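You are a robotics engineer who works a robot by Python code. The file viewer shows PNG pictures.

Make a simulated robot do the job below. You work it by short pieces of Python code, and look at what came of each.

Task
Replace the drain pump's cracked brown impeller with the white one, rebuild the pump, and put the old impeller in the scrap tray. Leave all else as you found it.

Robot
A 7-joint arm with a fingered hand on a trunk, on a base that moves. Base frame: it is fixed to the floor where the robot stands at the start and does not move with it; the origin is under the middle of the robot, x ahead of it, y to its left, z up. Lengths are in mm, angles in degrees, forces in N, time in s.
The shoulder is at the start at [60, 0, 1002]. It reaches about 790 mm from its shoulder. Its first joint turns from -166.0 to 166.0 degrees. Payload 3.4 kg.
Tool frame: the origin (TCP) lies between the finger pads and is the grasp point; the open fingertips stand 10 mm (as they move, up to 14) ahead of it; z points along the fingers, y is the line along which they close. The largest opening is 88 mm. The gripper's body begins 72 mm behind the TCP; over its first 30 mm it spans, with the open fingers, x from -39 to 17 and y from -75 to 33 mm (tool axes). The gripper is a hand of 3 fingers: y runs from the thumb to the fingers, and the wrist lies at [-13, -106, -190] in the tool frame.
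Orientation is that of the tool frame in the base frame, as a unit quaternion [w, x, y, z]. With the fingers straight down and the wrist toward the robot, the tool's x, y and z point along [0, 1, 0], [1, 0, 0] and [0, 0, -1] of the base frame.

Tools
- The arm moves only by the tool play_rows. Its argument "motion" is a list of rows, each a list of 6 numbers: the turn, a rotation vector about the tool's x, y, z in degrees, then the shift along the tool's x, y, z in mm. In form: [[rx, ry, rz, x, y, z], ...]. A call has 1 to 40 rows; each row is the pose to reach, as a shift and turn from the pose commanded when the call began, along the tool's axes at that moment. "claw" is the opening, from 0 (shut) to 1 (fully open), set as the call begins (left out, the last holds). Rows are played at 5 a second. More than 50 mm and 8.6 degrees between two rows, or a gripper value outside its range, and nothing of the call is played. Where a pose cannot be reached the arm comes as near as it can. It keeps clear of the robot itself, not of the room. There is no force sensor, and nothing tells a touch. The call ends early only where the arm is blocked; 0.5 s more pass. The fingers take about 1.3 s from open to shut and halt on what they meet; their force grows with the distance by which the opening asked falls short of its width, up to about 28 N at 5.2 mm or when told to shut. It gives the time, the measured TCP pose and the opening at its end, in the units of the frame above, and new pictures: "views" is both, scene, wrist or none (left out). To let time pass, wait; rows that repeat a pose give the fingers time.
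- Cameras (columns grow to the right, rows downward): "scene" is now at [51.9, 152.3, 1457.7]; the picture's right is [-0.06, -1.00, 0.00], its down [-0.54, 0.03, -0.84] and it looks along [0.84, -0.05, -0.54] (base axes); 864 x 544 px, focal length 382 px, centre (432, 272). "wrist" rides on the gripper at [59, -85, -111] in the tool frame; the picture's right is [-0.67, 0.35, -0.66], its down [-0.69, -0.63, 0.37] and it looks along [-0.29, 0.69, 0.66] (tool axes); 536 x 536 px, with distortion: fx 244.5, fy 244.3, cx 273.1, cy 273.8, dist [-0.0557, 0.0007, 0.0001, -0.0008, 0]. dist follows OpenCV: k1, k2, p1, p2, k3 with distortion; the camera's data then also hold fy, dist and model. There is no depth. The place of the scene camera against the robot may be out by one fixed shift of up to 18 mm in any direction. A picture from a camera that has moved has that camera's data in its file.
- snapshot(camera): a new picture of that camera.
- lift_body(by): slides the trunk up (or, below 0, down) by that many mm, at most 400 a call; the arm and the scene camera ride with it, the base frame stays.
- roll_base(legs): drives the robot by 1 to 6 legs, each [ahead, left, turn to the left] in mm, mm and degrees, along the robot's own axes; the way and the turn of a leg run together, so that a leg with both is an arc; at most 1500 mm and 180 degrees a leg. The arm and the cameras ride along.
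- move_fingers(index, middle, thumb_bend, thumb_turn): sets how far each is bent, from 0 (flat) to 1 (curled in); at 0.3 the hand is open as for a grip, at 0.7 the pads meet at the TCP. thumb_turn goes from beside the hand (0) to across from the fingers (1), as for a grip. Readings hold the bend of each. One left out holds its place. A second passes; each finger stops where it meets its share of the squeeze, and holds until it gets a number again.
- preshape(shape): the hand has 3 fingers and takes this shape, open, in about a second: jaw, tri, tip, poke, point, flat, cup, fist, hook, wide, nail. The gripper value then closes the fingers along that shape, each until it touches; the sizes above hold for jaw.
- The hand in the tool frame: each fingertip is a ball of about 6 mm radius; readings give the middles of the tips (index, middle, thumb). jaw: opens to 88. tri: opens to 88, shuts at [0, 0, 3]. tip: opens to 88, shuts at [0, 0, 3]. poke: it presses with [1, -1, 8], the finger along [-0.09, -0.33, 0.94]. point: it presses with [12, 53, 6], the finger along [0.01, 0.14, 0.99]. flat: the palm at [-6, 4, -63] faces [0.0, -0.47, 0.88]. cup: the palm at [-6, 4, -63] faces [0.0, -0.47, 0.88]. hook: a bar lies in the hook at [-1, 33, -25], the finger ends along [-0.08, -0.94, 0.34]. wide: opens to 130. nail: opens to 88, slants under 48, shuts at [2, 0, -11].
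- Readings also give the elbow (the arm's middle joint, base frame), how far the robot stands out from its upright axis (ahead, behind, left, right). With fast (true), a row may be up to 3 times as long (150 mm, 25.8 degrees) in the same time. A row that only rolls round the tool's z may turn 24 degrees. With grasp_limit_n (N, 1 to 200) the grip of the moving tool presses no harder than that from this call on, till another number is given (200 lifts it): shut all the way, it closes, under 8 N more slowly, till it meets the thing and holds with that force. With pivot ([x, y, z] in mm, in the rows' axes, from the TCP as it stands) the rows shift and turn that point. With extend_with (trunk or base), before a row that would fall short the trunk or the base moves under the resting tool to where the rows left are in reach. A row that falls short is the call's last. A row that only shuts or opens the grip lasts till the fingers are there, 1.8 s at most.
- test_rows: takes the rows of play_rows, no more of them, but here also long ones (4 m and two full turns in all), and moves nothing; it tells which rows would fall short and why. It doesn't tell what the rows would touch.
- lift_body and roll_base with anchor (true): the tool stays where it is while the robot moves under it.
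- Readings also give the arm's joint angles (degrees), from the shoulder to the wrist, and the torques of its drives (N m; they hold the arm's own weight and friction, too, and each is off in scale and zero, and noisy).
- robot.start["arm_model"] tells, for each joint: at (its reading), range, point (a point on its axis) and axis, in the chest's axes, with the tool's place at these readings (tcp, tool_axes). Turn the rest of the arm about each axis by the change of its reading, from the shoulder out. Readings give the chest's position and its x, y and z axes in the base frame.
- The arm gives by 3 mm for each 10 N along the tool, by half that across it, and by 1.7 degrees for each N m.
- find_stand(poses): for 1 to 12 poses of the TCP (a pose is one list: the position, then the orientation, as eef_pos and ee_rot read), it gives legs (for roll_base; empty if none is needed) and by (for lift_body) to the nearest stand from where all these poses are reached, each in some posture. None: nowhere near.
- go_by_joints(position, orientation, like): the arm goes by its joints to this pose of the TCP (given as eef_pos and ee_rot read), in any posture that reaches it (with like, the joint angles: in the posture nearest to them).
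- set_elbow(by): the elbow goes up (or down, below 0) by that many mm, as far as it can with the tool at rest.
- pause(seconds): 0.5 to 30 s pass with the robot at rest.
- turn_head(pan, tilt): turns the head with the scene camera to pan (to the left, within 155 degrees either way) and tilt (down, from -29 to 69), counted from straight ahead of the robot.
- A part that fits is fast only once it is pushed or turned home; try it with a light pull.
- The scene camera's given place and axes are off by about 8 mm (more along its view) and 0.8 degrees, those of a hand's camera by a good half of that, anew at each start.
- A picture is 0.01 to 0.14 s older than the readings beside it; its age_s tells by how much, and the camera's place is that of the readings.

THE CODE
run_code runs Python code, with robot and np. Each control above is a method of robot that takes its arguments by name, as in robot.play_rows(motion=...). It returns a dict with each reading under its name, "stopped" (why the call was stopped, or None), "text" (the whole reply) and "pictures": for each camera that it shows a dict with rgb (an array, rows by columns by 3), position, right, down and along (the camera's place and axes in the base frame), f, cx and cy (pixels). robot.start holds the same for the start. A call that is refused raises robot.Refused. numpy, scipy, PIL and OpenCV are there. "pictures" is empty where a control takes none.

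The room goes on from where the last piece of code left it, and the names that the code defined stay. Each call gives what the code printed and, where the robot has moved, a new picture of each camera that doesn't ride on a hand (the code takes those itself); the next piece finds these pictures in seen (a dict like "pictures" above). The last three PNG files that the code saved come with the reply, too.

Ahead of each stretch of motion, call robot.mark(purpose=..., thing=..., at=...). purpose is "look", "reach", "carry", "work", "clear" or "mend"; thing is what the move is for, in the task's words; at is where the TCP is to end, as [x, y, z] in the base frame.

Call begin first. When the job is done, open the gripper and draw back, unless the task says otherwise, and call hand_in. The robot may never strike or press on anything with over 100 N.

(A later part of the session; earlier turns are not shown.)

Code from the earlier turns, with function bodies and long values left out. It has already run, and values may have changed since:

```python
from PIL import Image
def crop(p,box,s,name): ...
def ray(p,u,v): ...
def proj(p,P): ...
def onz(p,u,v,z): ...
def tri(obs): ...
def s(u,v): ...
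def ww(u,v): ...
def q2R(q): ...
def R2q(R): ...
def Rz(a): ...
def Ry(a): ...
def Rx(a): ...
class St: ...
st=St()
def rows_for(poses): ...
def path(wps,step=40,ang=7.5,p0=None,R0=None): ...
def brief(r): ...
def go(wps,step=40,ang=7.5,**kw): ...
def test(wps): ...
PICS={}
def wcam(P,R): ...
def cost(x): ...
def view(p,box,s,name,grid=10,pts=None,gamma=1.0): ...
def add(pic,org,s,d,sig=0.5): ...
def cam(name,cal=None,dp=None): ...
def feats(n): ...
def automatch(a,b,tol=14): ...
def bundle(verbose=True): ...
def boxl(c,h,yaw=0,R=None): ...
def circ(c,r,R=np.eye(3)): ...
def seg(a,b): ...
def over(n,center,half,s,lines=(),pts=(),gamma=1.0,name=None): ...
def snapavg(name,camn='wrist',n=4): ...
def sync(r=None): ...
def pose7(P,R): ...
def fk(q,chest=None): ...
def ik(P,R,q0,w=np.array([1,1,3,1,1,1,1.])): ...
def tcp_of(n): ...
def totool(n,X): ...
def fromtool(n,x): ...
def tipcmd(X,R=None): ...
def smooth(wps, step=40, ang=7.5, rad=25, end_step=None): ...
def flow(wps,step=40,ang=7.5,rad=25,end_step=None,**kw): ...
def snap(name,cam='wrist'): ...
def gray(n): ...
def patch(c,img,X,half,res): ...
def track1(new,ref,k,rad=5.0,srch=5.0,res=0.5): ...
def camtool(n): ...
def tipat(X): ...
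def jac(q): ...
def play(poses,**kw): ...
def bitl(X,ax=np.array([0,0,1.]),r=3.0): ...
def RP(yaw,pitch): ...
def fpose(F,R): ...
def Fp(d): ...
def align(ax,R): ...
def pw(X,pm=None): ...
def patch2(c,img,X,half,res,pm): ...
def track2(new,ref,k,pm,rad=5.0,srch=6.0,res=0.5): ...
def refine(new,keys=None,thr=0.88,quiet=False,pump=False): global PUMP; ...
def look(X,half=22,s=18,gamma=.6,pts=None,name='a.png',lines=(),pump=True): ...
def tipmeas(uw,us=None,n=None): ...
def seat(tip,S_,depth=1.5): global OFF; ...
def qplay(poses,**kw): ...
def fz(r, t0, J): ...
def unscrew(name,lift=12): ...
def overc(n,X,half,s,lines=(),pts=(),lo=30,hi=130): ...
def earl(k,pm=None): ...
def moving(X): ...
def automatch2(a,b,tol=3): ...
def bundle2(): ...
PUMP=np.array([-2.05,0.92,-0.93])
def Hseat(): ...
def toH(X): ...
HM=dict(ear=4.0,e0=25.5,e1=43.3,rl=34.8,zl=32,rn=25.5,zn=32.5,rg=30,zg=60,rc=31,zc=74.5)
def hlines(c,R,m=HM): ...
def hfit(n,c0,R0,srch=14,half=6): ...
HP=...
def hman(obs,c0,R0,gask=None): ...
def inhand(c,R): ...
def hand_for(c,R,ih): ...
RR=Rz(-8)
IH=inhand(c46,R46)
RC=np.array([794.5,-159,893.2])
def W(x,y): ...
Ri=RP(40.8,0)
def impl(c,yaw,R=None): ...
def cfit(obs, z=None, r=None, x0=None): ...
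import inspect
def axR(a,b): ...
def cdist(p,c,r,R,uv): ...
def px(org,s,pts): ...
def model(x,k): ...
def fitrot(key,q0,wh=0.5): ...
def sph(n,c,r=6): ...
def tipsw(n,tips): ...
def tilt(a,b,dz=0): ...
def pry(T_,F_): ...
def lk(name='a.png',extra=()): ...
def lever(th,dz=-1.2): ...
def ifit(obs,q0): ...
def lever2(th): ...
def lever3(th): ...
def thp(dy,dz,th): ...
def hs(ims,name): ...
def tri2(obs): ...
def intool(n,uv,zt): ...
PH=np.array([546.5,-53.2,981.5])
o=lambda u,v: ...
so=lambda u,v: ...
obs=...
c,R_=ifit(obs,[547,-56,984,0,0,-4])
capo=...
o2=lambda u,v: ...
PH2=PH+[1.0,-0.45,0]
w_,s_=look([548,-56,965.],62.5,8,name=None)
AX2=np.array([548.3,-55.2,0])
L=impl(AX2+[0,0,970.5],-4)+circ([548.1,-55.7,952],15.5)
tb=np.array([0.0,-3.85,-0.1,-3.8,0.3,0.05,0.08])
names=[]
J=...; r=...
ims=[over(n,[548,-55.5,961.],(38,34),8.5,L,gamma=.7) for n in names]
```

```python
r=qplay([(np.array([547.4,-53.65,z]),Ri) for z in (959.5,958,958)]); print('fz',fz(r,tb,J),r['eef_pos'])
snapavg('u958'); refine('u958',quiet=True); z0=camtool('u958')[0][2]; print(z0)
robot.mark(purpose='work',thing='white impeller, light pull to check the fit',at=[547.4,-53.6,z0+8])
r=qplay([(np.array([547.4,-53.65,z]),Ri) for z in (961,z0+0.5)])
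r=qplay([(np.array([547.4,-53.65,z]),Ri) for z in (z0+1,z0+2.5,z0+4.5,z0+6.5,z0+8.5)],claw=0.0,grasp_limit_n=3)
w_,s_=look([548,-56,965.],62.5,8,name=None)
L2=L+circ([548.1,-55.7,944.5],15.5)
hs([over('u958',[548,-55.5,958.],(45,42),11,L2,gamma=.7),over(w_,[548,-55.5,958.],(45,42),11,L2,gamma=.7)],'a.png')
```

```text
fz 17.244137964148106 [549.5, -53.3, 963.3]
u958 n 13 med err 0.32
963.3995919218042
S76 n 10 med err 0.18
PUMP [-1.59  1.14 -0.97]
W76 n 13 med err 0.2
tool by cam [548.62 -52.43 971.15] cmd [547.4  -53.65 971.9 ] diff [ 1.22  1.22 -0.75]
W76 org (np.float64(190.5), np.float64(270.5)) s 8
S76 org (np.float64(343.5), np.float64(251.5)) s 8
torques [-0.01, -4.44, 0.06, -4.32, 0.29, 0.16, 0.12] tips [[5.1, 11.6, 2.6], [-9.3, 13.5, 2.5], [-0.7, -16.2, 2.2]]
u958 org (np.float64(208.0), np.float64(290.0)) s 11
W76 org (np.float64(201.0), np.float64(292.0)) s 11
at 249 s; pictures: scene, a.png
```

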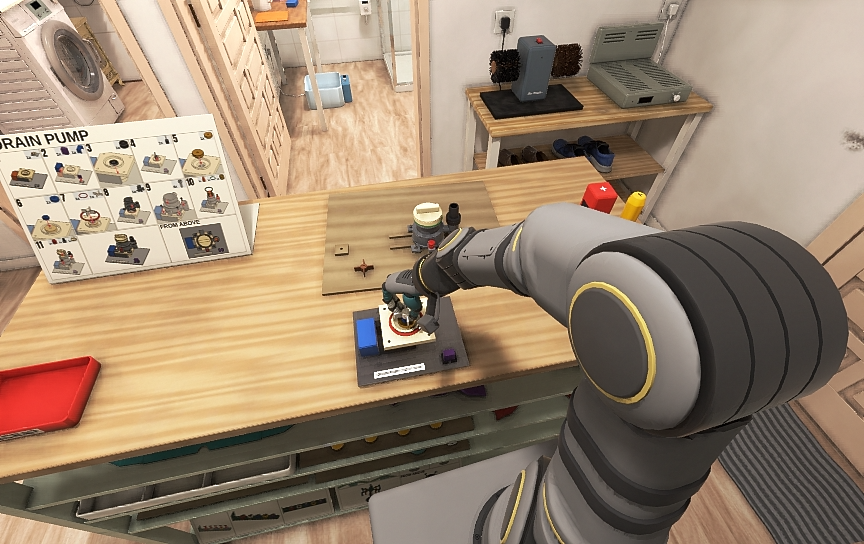

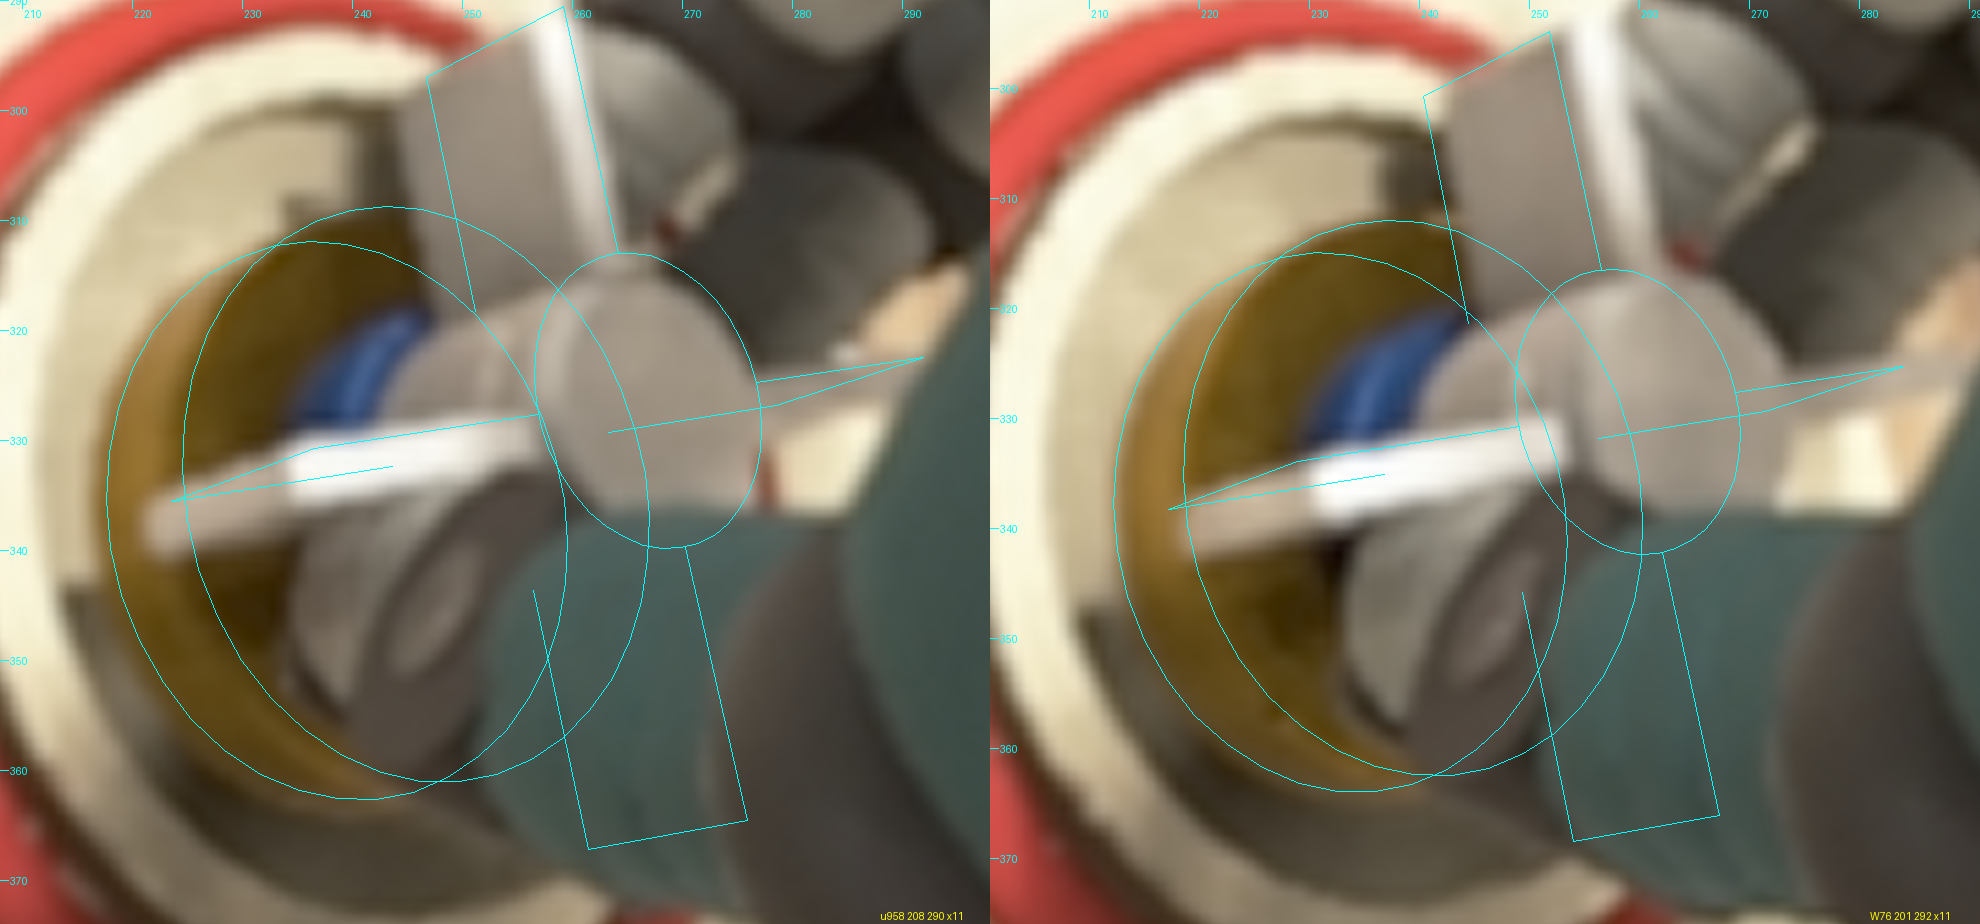

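```python
r=qplay([(np.array([547.4,-53.65,z]),Ri) for z in (z0+10,z0+11.2)])
w_,s_=look([548,-56,965.],62.5,8,name=None)
hs([over('W76',[548,-55.5,958.],(45,42),11,L2,gamma=.7),over(w_,[548,-55.5,958.],(45,42),11,L2,gamma=.7)],'b.png')
```

```text
S77 n 10 med err 0.19
PUMP [-1.62  1.07 -0.95]
W77 n 12 med err 0.23
tool by cam [548.99 -52.75 972.04] cmd [547.4  -53.65 974.6 ] diff [ 1.59  0.9  -2.56]
W77 org (np.float64(189.5), np.float64(270.5)) s 8
S77 org (np.float64(343.5), np.float64(251.5)) s 8
torques [0.08, -4.51, -0.26, -4.52, 0.22, 0.09, 0.1] tips [[5.1, 11.6, 2.6], [-9.3, 13.5, 2.5], [-0.7, -16.2, 2.2]]
W76 org (np.float64(201.0), np.float64(292.0)) s 11
W77 org (np.float64(200.0), np.float64(292.0)) s 11
at 249 s; pictures: scene, b.png
```

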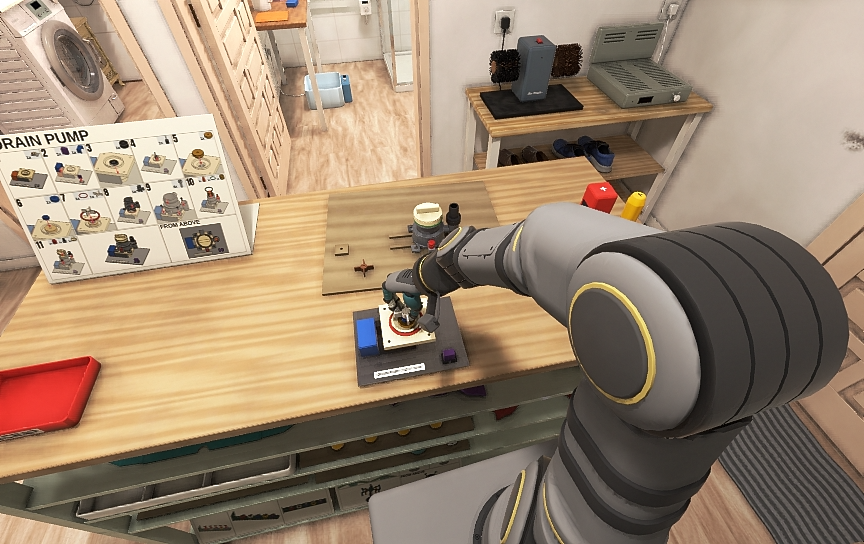

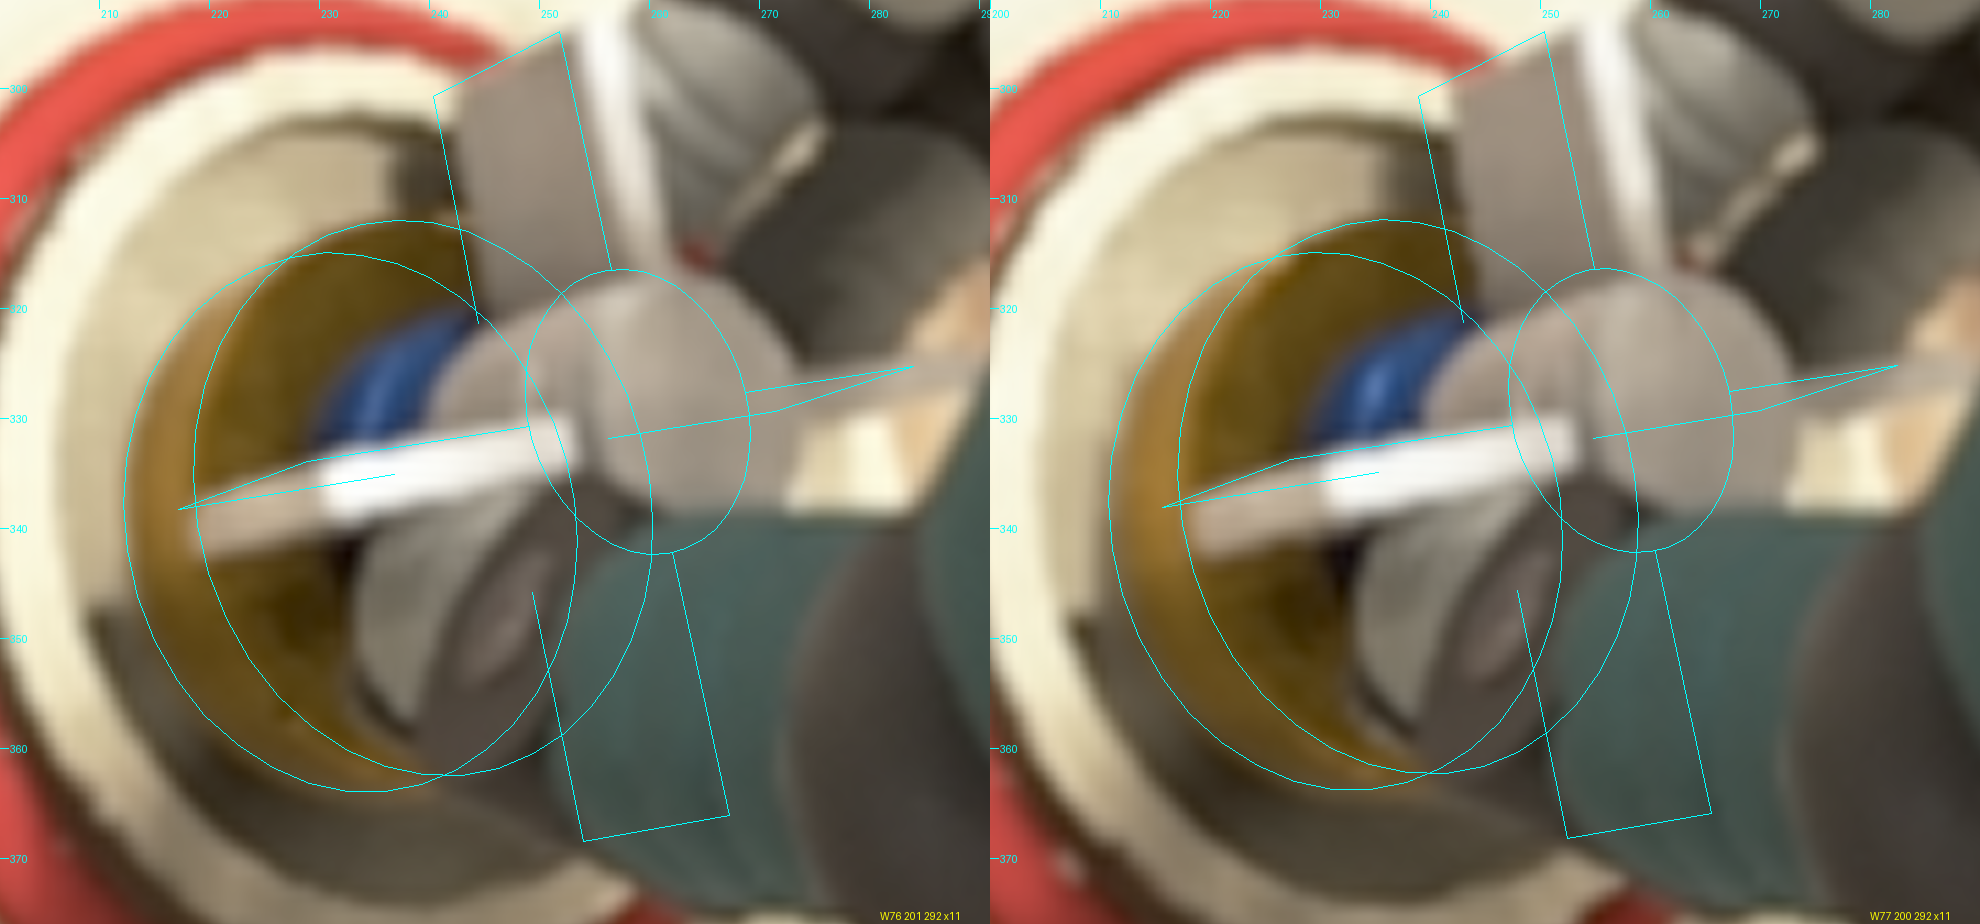

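```python
robot.mark(purpose='work',thing='rotor with the white impeller, back onto its bearing',at=[547.4,-53.6,964])
r=qplay([(np.array([547.4,-53.65,z]),Ri) for z in (972,969,966.5,964.5)]); print('fz',fz(r,tb,J))
robot.mark(purpose='clear',thing='white impeller',at=[560,-56,1010])
r=play([(np.array([547.4,-53.65,z]),Ri) for z in (965,966,969,977,990)]+[(np.array([552,-55,1003.]),Ri),(np.array([565,-60,1012.]),Ri)],claw=0.55)
w_,s_=look([548,-56,965.],62.5,8,name=None)
L2=impl(AX2+[0,0,970.5],-4)+circ([548.3,-55.4,952],15.5)+circ([548.3,-55.4,944.5],15.5)
hs([over(w_,[548,-55.5,955.],(48,48),10,L2,gamma=.8),over(s_,(405,318),(22,20),24,L2,gamma=.9)],'a.png')
ims=[]
for n in ('W42','W43','W44','W45','W46','W47'):
    ims.append(np.array(view(cam(n),(120,200,420,500),2.2,None,grid=0,gamma=.7)))
Image.fromarray(np.vstack([np.hstack(ims[:3]),np.hstack(ims[3:6])])).save('c.png')
```

```text
fz 5.912923747935003
t 253.8 pos [567.2, -59.5, 1011.0] err [ 2.2  0.5 -1. ] rot err [-0.1  -0.21 -0.09] w 47.1 stopped None
   tq [-0.05, -3.41, -0.12, -4.61, 0.28, -0.04, 0.15]
S78 n 9 med err 0.1
PUMP [-1.76  1.14 -0.96]
W78 n 12 med err 0.22
tool by cam [ 565.72  -58.94 1010.24] cmd [ 565.  -60. 1012.] diff [ 0.72  1.06 -1.76]
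W78 org (np.float64(132.5), np.float64(277.5)) s 8
S78 org (np.float64(343.5), np.float64(251.5)) s 8
torques [-0.05, -3.41, -0.12, -4.61, 0.28, -0.04, 0.15] tips [[5.5, 29.1, 2.7], [-9.6, 30.2, 3.1], [0.2, -30.3, 1.8]]
W78 org (np.float64(140.0), np.float64(294.0)) s 10
S78 org (np.int64(383), np.int64(298)) s 24
at 254 s; pictures: scene, c.png
```

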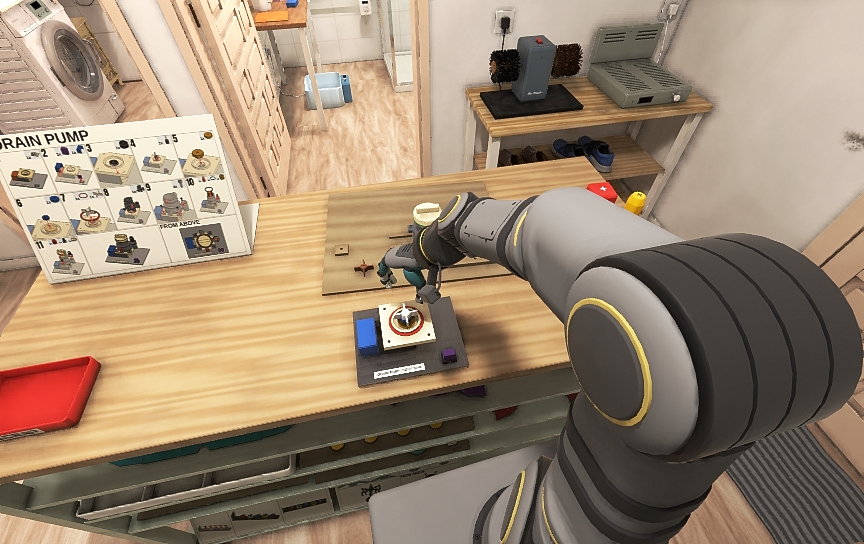

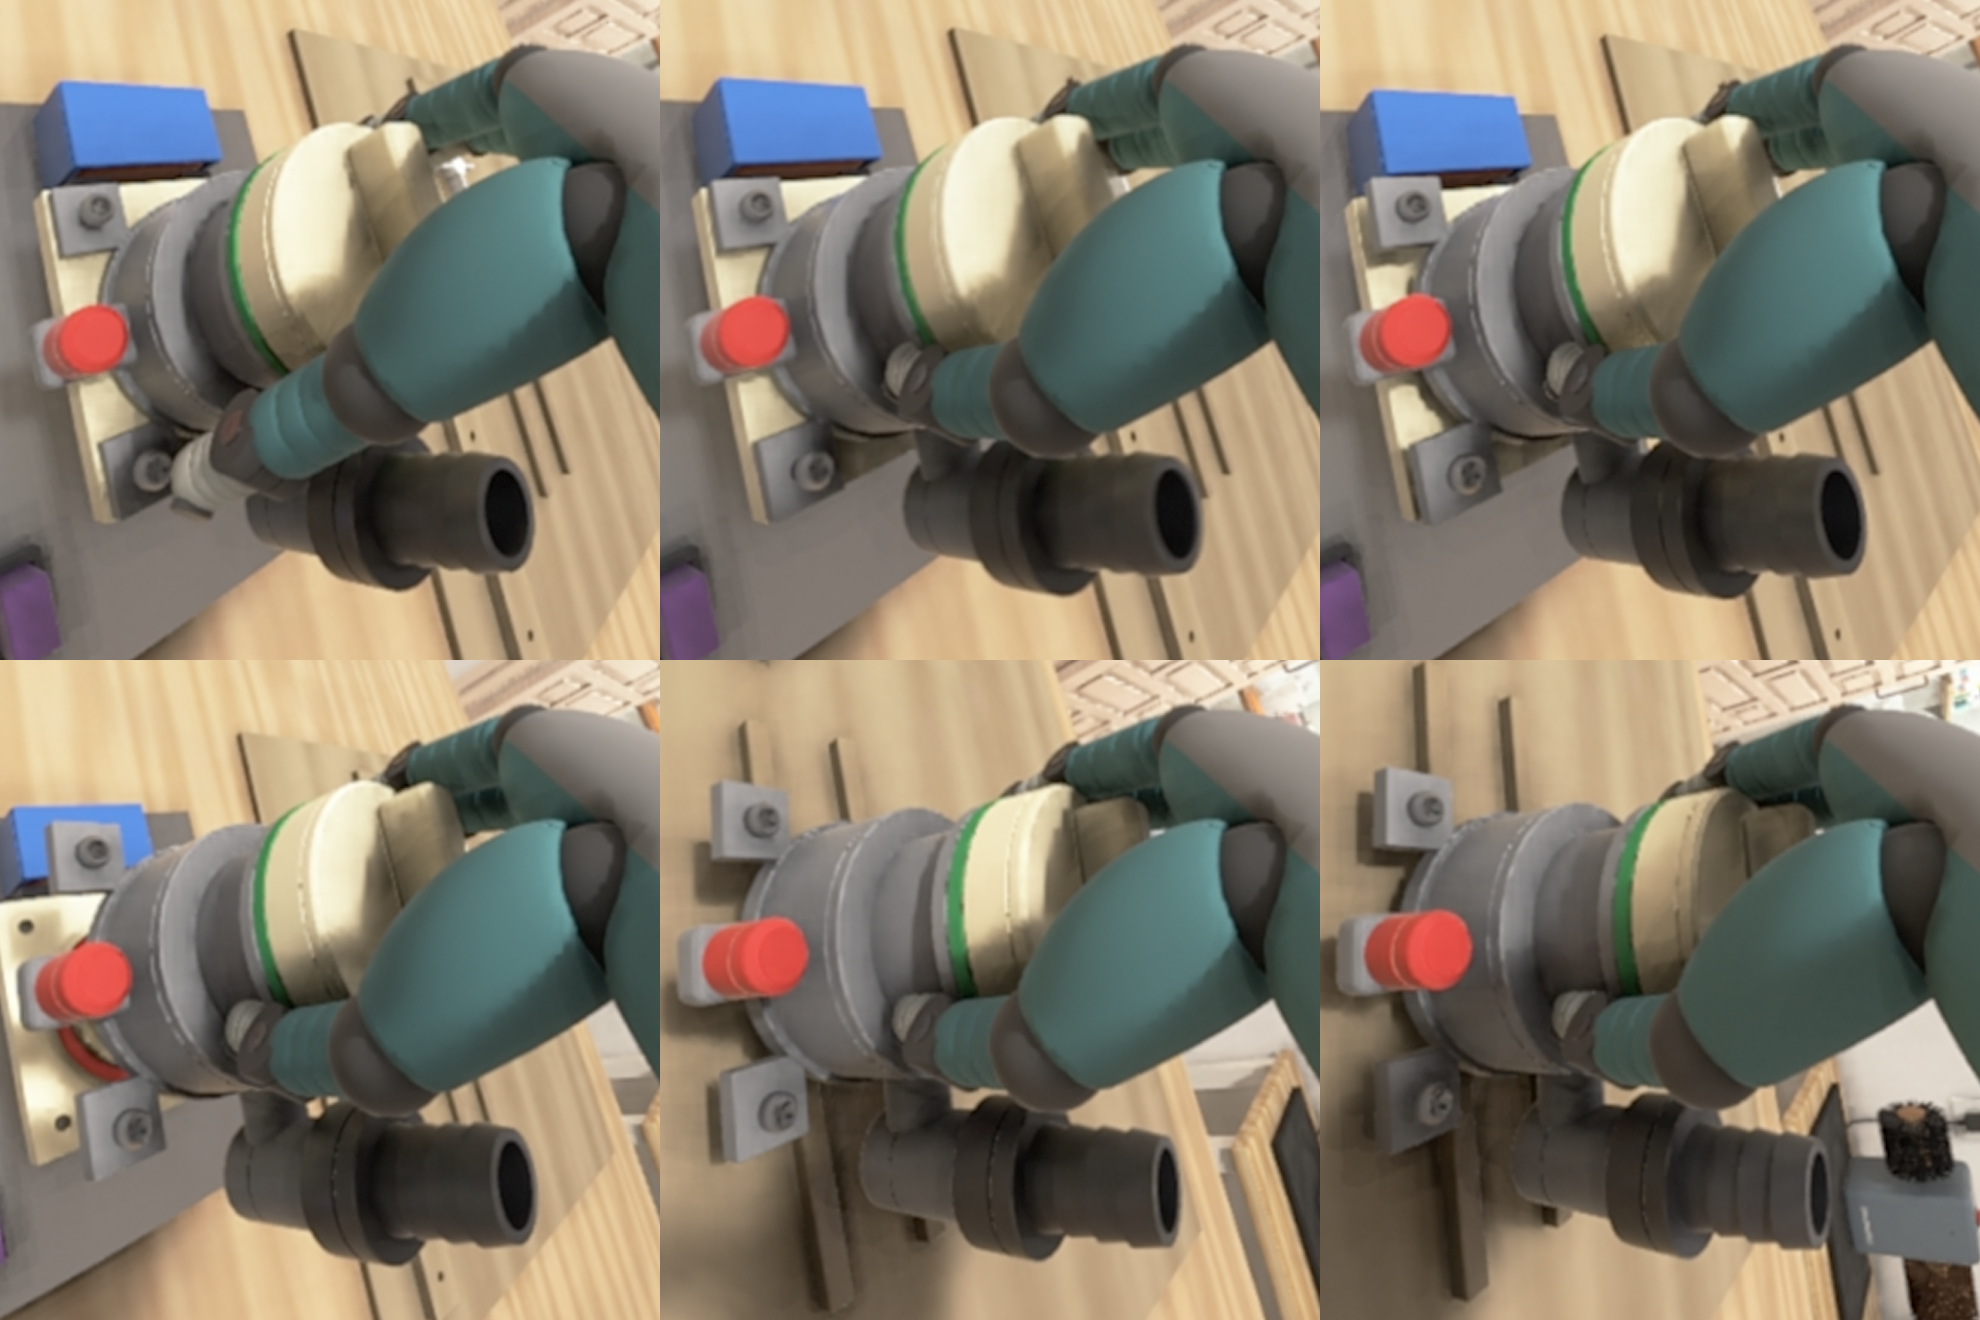

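View /workdir/runs/start0/a.png

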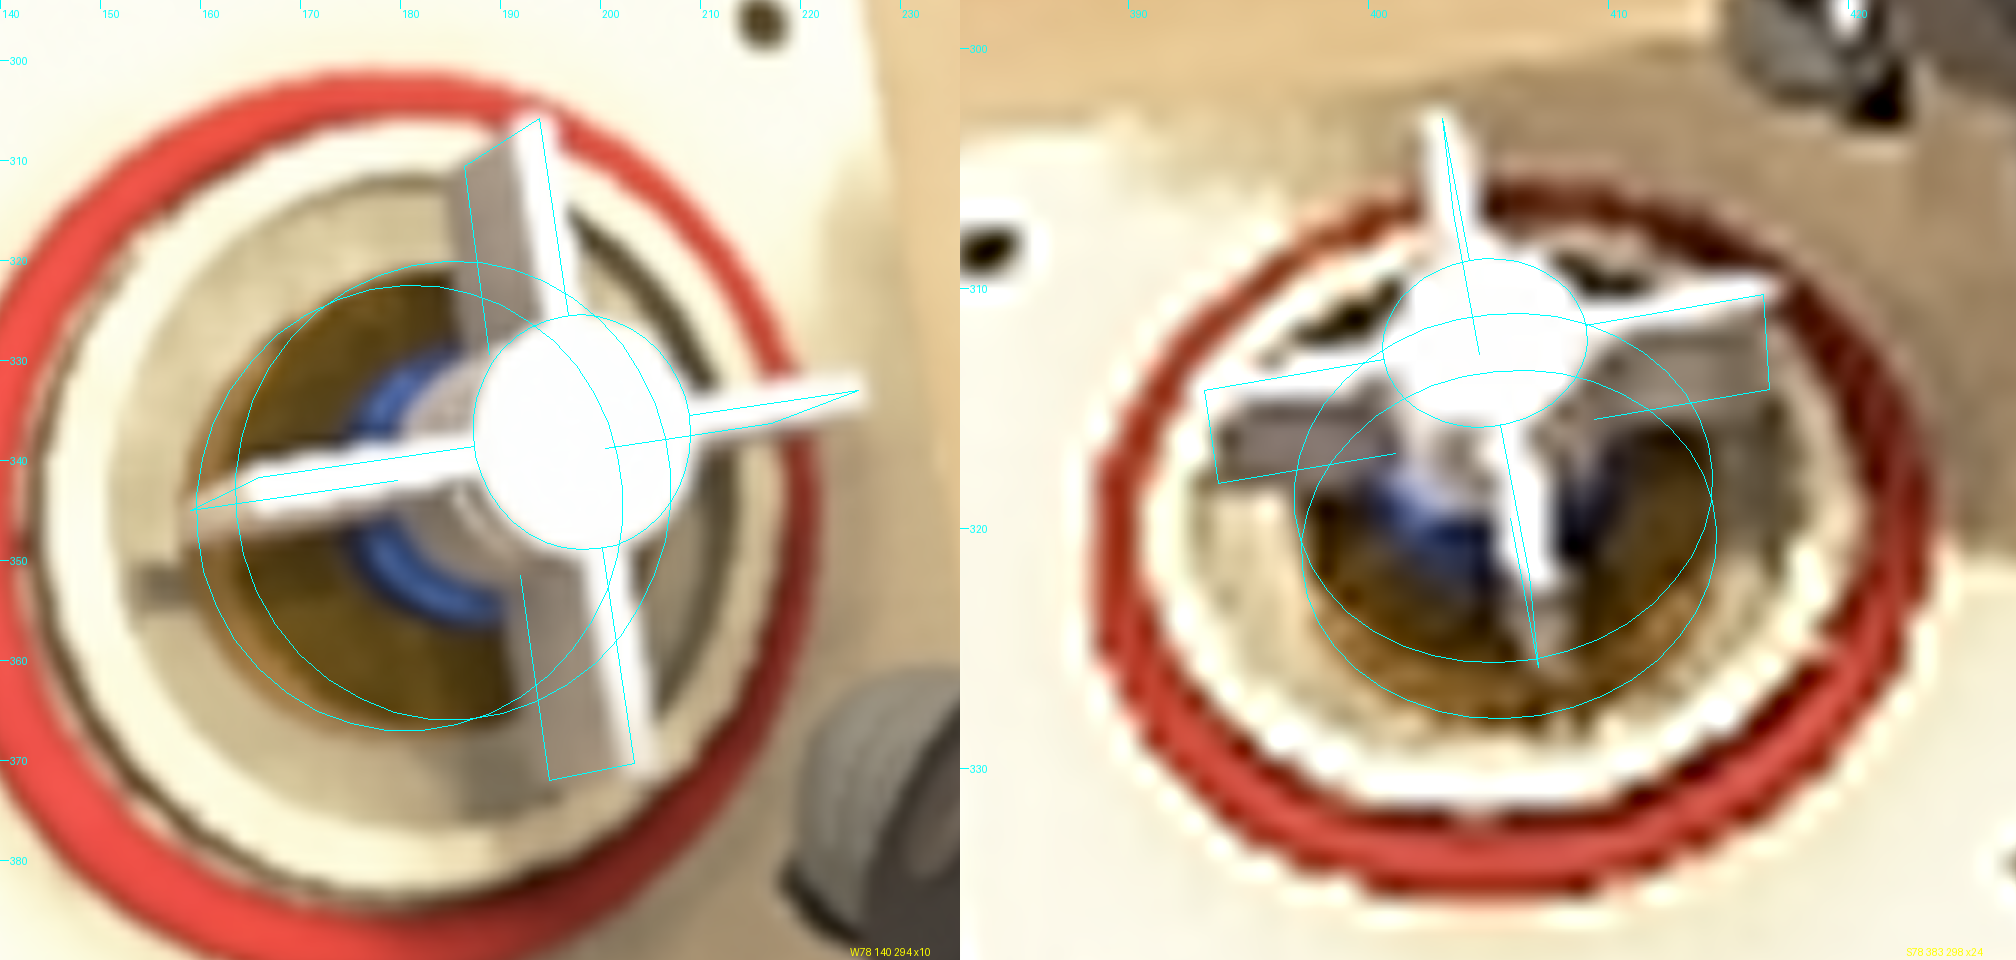

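```python
print(HM if 'HM' in globals() else None)
print({k:v for k,v in HP.items()} if isinstance(HP,dict) else HP)
print(Hseat()); print(RC,RR,IH)
import dis
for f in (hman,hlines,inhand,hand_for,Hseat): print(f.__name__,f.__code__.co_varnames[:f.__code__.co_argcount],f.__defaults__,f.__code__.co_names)
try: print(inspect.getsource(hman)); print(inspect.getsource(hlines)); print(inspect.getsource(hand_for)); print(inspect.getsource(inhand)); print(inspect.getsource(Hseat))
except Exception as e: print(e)
Image.fromarray(np.asarray(PICS['W50']['rgb']).astype(np.uint8)).resize((1340,1340),Image.BICUBIC).save('b.png')
```

```text
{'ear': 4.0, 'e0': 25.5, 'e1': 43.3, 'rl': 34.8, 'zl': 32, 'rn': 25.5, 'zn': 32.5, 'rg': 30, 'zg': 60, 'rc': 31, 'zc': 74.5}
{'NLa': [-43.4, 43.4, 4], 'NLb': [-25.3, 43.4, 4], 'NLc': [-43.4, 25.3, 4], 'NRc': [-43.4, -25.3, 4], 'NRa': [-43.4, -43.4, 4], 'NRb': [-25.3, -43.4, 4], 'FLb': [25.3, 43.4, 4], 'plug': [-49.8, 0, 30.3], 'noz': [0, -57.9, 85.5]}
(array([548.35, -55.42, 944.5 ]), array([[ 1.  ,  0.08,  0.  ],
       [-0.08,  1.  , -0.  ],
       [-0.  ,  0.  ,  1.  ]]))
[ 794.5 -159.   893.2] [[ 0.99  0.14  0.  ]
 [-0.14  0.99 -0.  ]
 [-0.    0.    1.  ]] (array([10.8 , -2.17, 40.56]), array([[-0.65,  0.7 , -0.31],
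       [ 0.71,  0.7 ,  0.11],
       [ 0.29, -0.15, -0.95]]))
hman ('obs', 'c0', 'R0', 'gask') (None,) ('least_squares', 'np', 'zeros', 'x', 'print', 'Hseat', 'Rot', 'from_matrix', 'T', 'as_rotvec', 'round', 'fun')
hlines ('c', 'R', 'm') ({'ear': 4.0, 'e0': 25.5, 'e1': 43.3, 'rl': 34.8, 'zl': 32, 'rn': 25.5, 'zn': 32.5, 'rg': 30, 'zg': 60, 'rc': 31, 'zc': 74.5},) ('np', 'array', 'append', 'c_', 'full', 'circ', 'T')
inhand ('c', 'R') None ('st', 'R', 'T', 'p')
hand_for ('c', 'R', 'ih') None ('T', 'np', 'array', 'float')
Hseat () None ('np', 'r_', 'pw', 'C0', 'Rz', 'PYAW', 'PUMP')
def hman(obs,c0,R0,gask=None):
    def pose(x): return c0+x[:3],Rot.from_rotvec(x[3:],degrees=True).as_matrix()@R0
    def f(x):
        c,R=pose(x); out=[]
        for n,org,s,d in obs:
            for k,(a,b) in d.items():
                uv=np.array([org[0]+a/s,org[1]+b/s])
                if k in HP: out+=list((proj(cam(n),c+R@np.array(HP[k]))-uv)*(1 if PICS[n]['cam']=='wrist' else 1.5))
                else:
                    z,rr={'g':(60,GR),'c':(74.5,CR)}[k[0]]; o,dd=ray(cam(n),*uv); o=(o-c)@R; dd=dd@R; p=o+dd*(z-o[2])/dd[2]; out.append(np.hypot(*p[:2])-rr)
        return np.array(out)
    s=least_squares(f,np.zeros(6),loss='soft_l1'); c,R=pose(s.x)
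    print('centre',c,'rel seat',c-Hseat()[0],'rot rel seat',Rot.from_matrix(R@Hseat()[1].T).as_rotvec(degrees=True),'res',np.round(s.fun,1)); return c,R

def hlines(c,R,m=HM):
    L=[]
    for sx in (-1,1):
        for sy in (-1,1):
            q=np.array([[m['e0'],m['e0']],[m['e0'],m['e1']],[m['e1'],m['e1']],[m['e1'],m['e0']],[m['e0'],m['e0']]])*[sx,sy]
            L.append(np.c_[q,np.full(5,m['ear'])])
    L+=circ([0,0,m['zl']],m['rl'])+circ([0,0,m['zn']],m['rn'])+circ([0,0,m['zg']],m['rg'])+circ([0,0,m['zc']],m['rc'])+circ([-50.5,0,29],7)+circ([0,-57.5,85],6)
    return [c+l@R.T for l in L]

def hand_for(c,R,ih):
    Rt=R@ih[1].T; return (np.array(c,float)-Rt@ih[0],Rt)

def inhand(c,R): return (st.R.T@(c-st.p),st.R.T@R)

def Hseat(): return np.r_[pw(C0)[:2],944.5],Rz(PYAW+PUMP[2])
at 254 s; pictures: b.png
```

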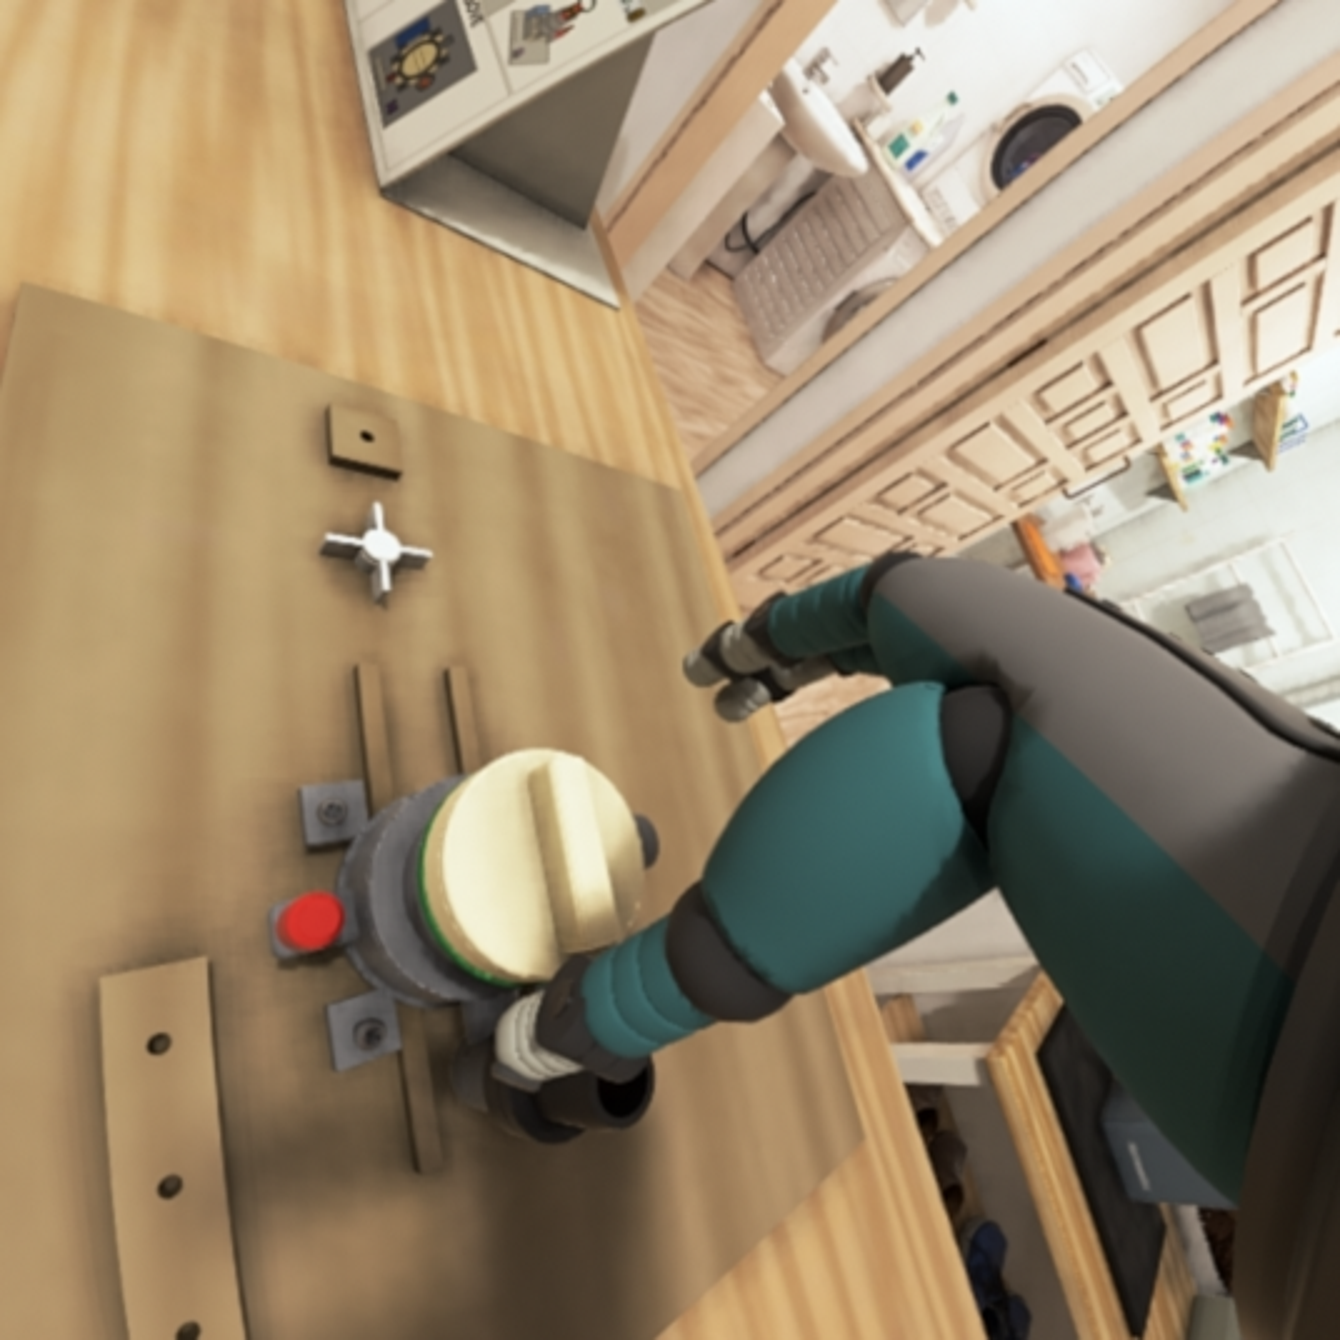

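```python
Rh=RP(-6,0); PHV=np.array([793,-170.5,1010.])
robot.mark(purpose='reach',thing='housing',at=[793,-170.5,982])
r=flow([(np.array([640,-100,1028.]),RP(25,0)),(np.array([775,-163,1028.]),RP(-3,0)),(PHV,Rh)],step=32,rad=25,end_step=10,claw=0.45)
w_,s_=look([794,-162,940.],62.5,8,name=None)
L=hlines(np.array([794,-162,897.5]),Rz(-6))
over(w_,[794,-162,935.],(100,100),7,L,gamma=.7,name='a.png')
over(s_,[794,-162,935.],(45,40),14,L,gamma=.7,name='b.png')
```

```text
t 256.3 pos [796.0, -170.8, 1011.7] err [ 3.  -0.3  1.7] rot err [-0.1  -0.4   0.25] w 40.1 stopped None
   tq [-0.56, -10.76, -0.63, -4.8, 0.06, -0.48, 0.1]
S79 n 13 med err 0.1
PUMP [-1.86  0.9  -0.98]
W79 n 3 med err 0.17
tool by cam [ 794.8  -170.03 1011.31] cmd [ 793.  -170.5 1010. ] diff [1.8  0.47 1.31]
W79 org (np.float64(129.5), np.float64(278.5)) s 8
S79 org (np.float64(365.5), np.float64(160.5)) s 8
torques [-0.56, -10.76, -0.63, -4.8, 0.06, -0.48, 0.1] tips [[4.8, 25.4, 3.1], [-9.6, 25.6, 3.0], [0.1, -26.3, 2.1]]
W79 org (np.float64(89.0), np.float64(242.0)) s 7
S79 org (np.float64(383.0), np.float64(184.0)) s 14
at 256 s; pictures: scene, a.png, b.png
```

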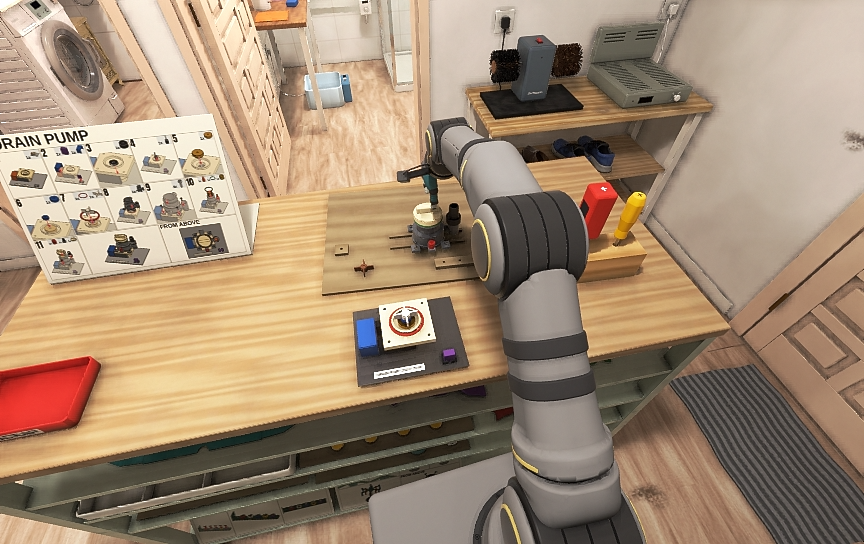

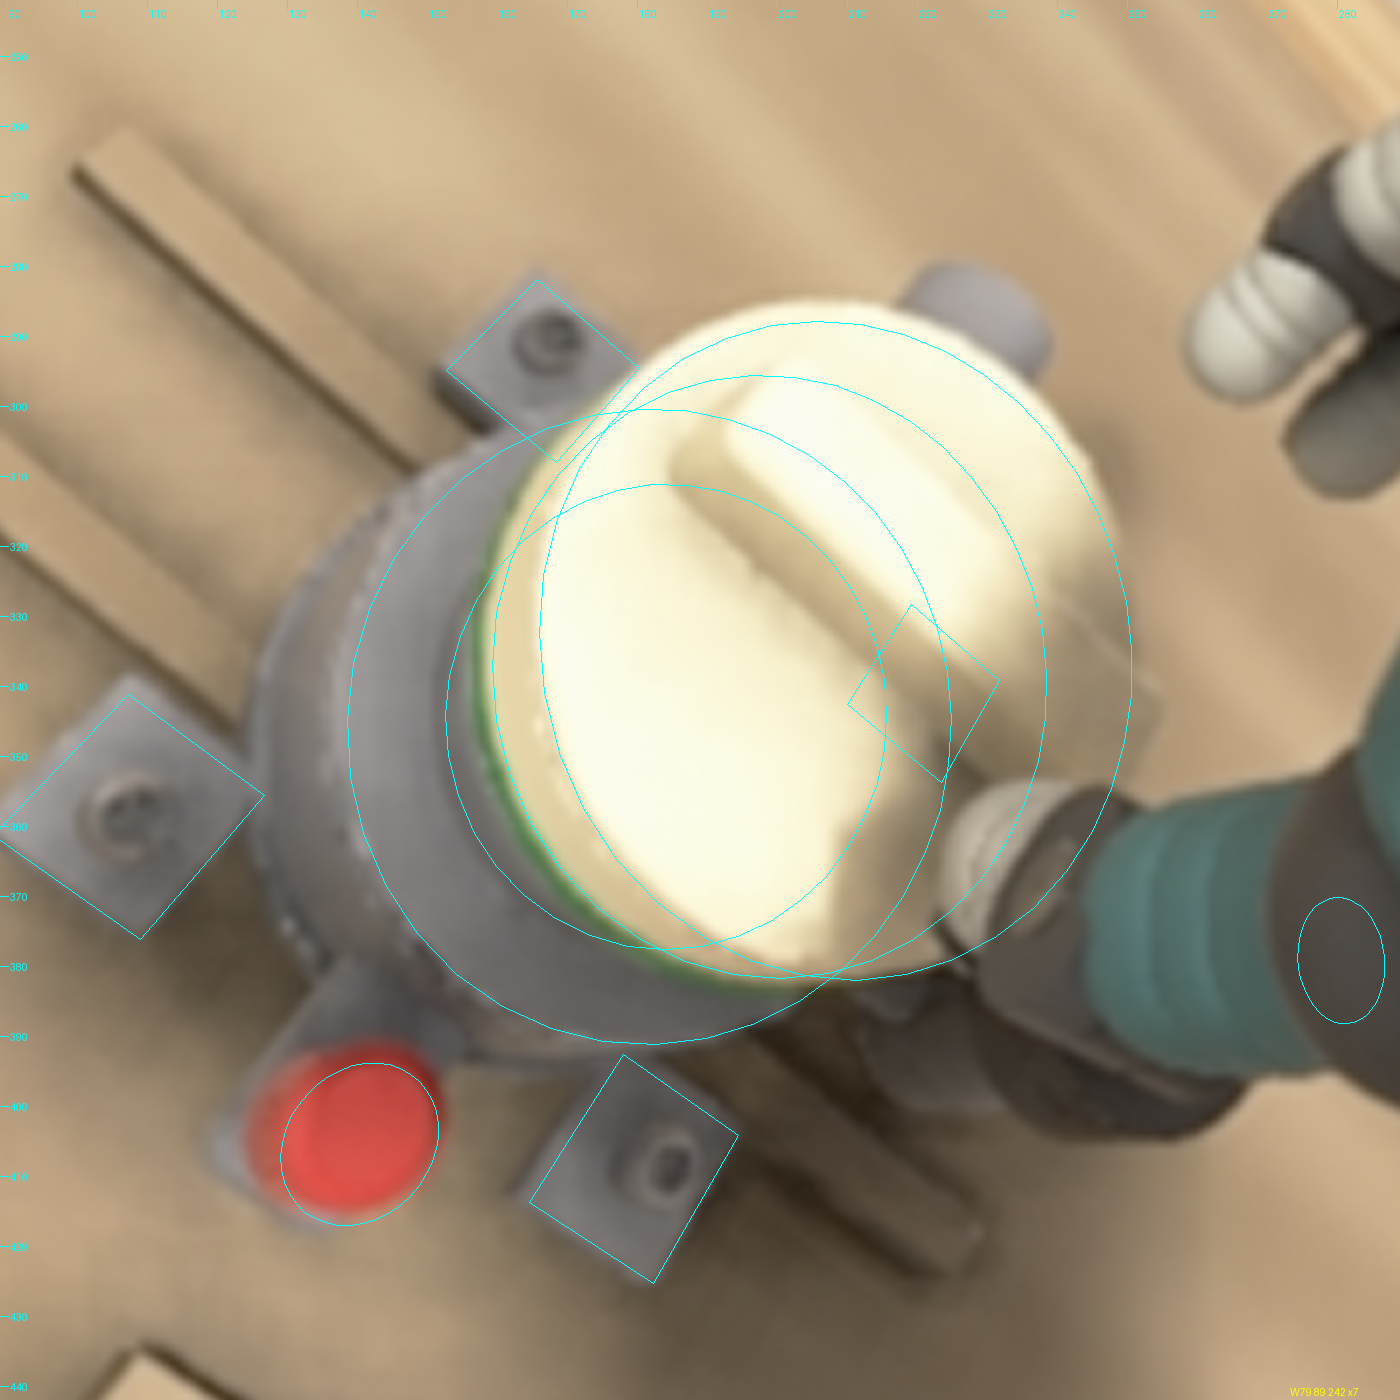

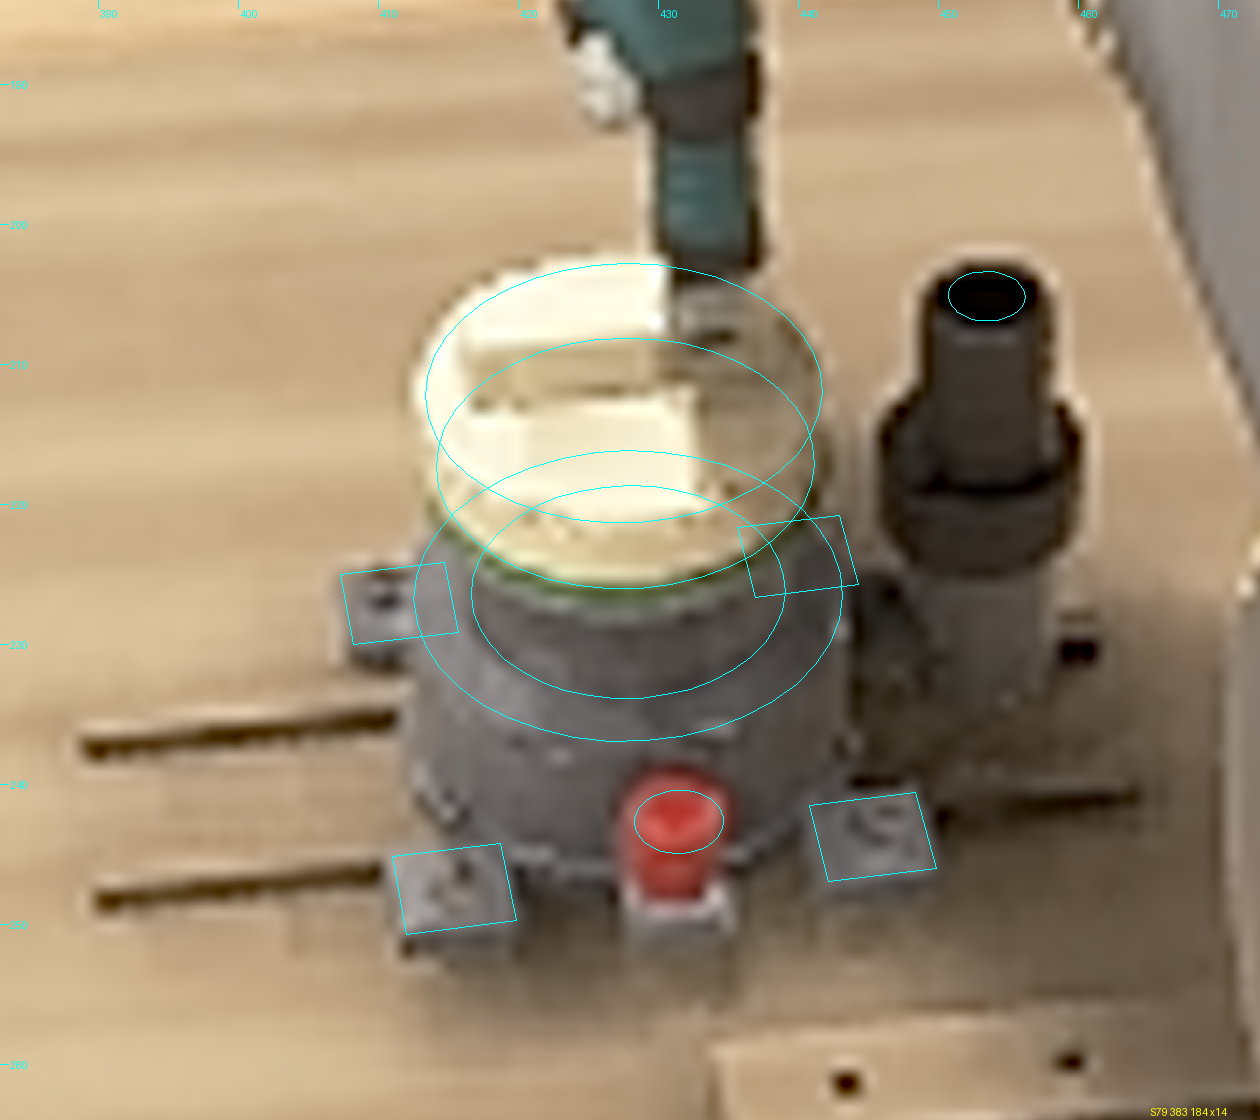

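```python
o=lambda u,v:(89+u/7,242+v/7); p=cam('W79')
b1,b2=onz(p,*o(695,520),972),onz(p,*o(885,675),972); print('near bottom',b1,b2,np.degrees(np.arctan2(*(b1-b2)[[1,0]]))-90)
for z in (983,985,987): print(z,'near top',onz(p,*o(740,475),z),onz(p,*o(950,640),z),'far top',onz(p,*o(840,385),z),onz(p,*o(1150,690),z),'left end',onz(p,*o(765,385),z))
cfit([('W79',(89,242),7,[(535,640),(545,740),(610,860),(720,945),(800,962),(560,480),(660,350),(800,300),(960,340),(1090,460)])],z=972,x0=[794,-161,972,31])
so=lambda u,v:(383+u/14,184+v/14); q=cam('S79'); print(onz(q,*so(480,412),972),onz(q,*so(680,392),972),[onz(q,*so(560,342),z) for z in (983,985,987)])
```

```text
near bottom [ 793.17 -142.22  972.  ] [ 791.09 -165.43  972.  ] -5.1013353737106115
983 near top [ 793.7  -140.92  983.  ] [ 792.29 -165.26  983.  ] far top [ 806.77 -144.48  983.  ] [ 799.96 -186.72  983.  ] left end [ 802.18 -138.6   983.  ]
985 near top [ 792.67 -140.44  985.  ] [ 791.28 -164.42  985.  ] far top [ 805.54 -143.94  985.  ] [ 798.84 -185.56  985.  ] left end [ 801.03 -138.15  985.  ]
987 near top [ 791.64 -139.95  987.  ] [ 790.27 -163.57  987.  ] far top [ 804.32 -143.4   987.  ] [ 797.72 -184.4   987.  ] left end [ 799.88 -137.7   987.  ]
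[ 795.32 -161.62  972.     32.09] rms 0.32
[ 795.1  -139.09  972.  ] [ 791.11 -170.32  972.  ] [array([ 795.07, -152.26,  983.  ]), array([ 792.72, -151.7 ,  985.  ]), array([ 790.37, -151.15,  987.  ])]
at 256 s; pictures: none, as the robot has not moved
```

```python
PGR=np.array([794.2,-169.9,981.3]); Rh=RP(-5.7,0)
r=play([(np.r_[PGR[:2],z],Rh) for z in (1001,992,985,981.3)],claw=0.3)
r=qplay([(PGR,Rh)],claw=0.0,grasp_limit_n=15); print(r['fingertips'],r['width'],r['joint torques'])
snapavg('Wh0'); refine('Wh0',quiet=True)
robot.mark(purpose='carry',thing='housing, onto the pump',at=[548,-63,1028])
r=play([(PGR+[0,0,z],Rh) for z in (3,8,16,26)]); print(r['fingertips'])
snapavg('Wh1')
hs([np.array(view(cam(n),(90,220,340,470),4,None,gamma=.7)) for n in ('Wh0','Wh1')],'c.png')
```

```text
t 257.6 pos [798.0, -170.6, 983.8] err [ 3.8 -0.7  2.5] rot err [-0.19 -0.48 -0.05] w 26.6 stopped None
   tq [0.17, -9.85, -0.31, -4.26, 0.04, -0.13, 0.05]
[[4.4, 8.7, 3.4], [-8.5, 7.6, 3.5], [-0.3, -11.6, 3.2]] 5.6 [0.0, -9.65, -0.28, -3.39, 0.0, -0.17, 0.08]
Wh0 n 2 med err 0.06
t 261.4 pos [796.4, -170.4, 1008.9] err [ 2.2 -0.5  1.6] rot err [-0.19 -0.48 -0.05] w 5.3 stopped None
   tq [0.19, -12.51, -0.15, -5.69, 0.13, -0.68, 0.05]
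[[5.3, 7.7, 2.9], [-8.5, 7.6, 3.5], [-0.3, -11.6, 3.2]]
at 261 s; pictures: scene, c.png
```

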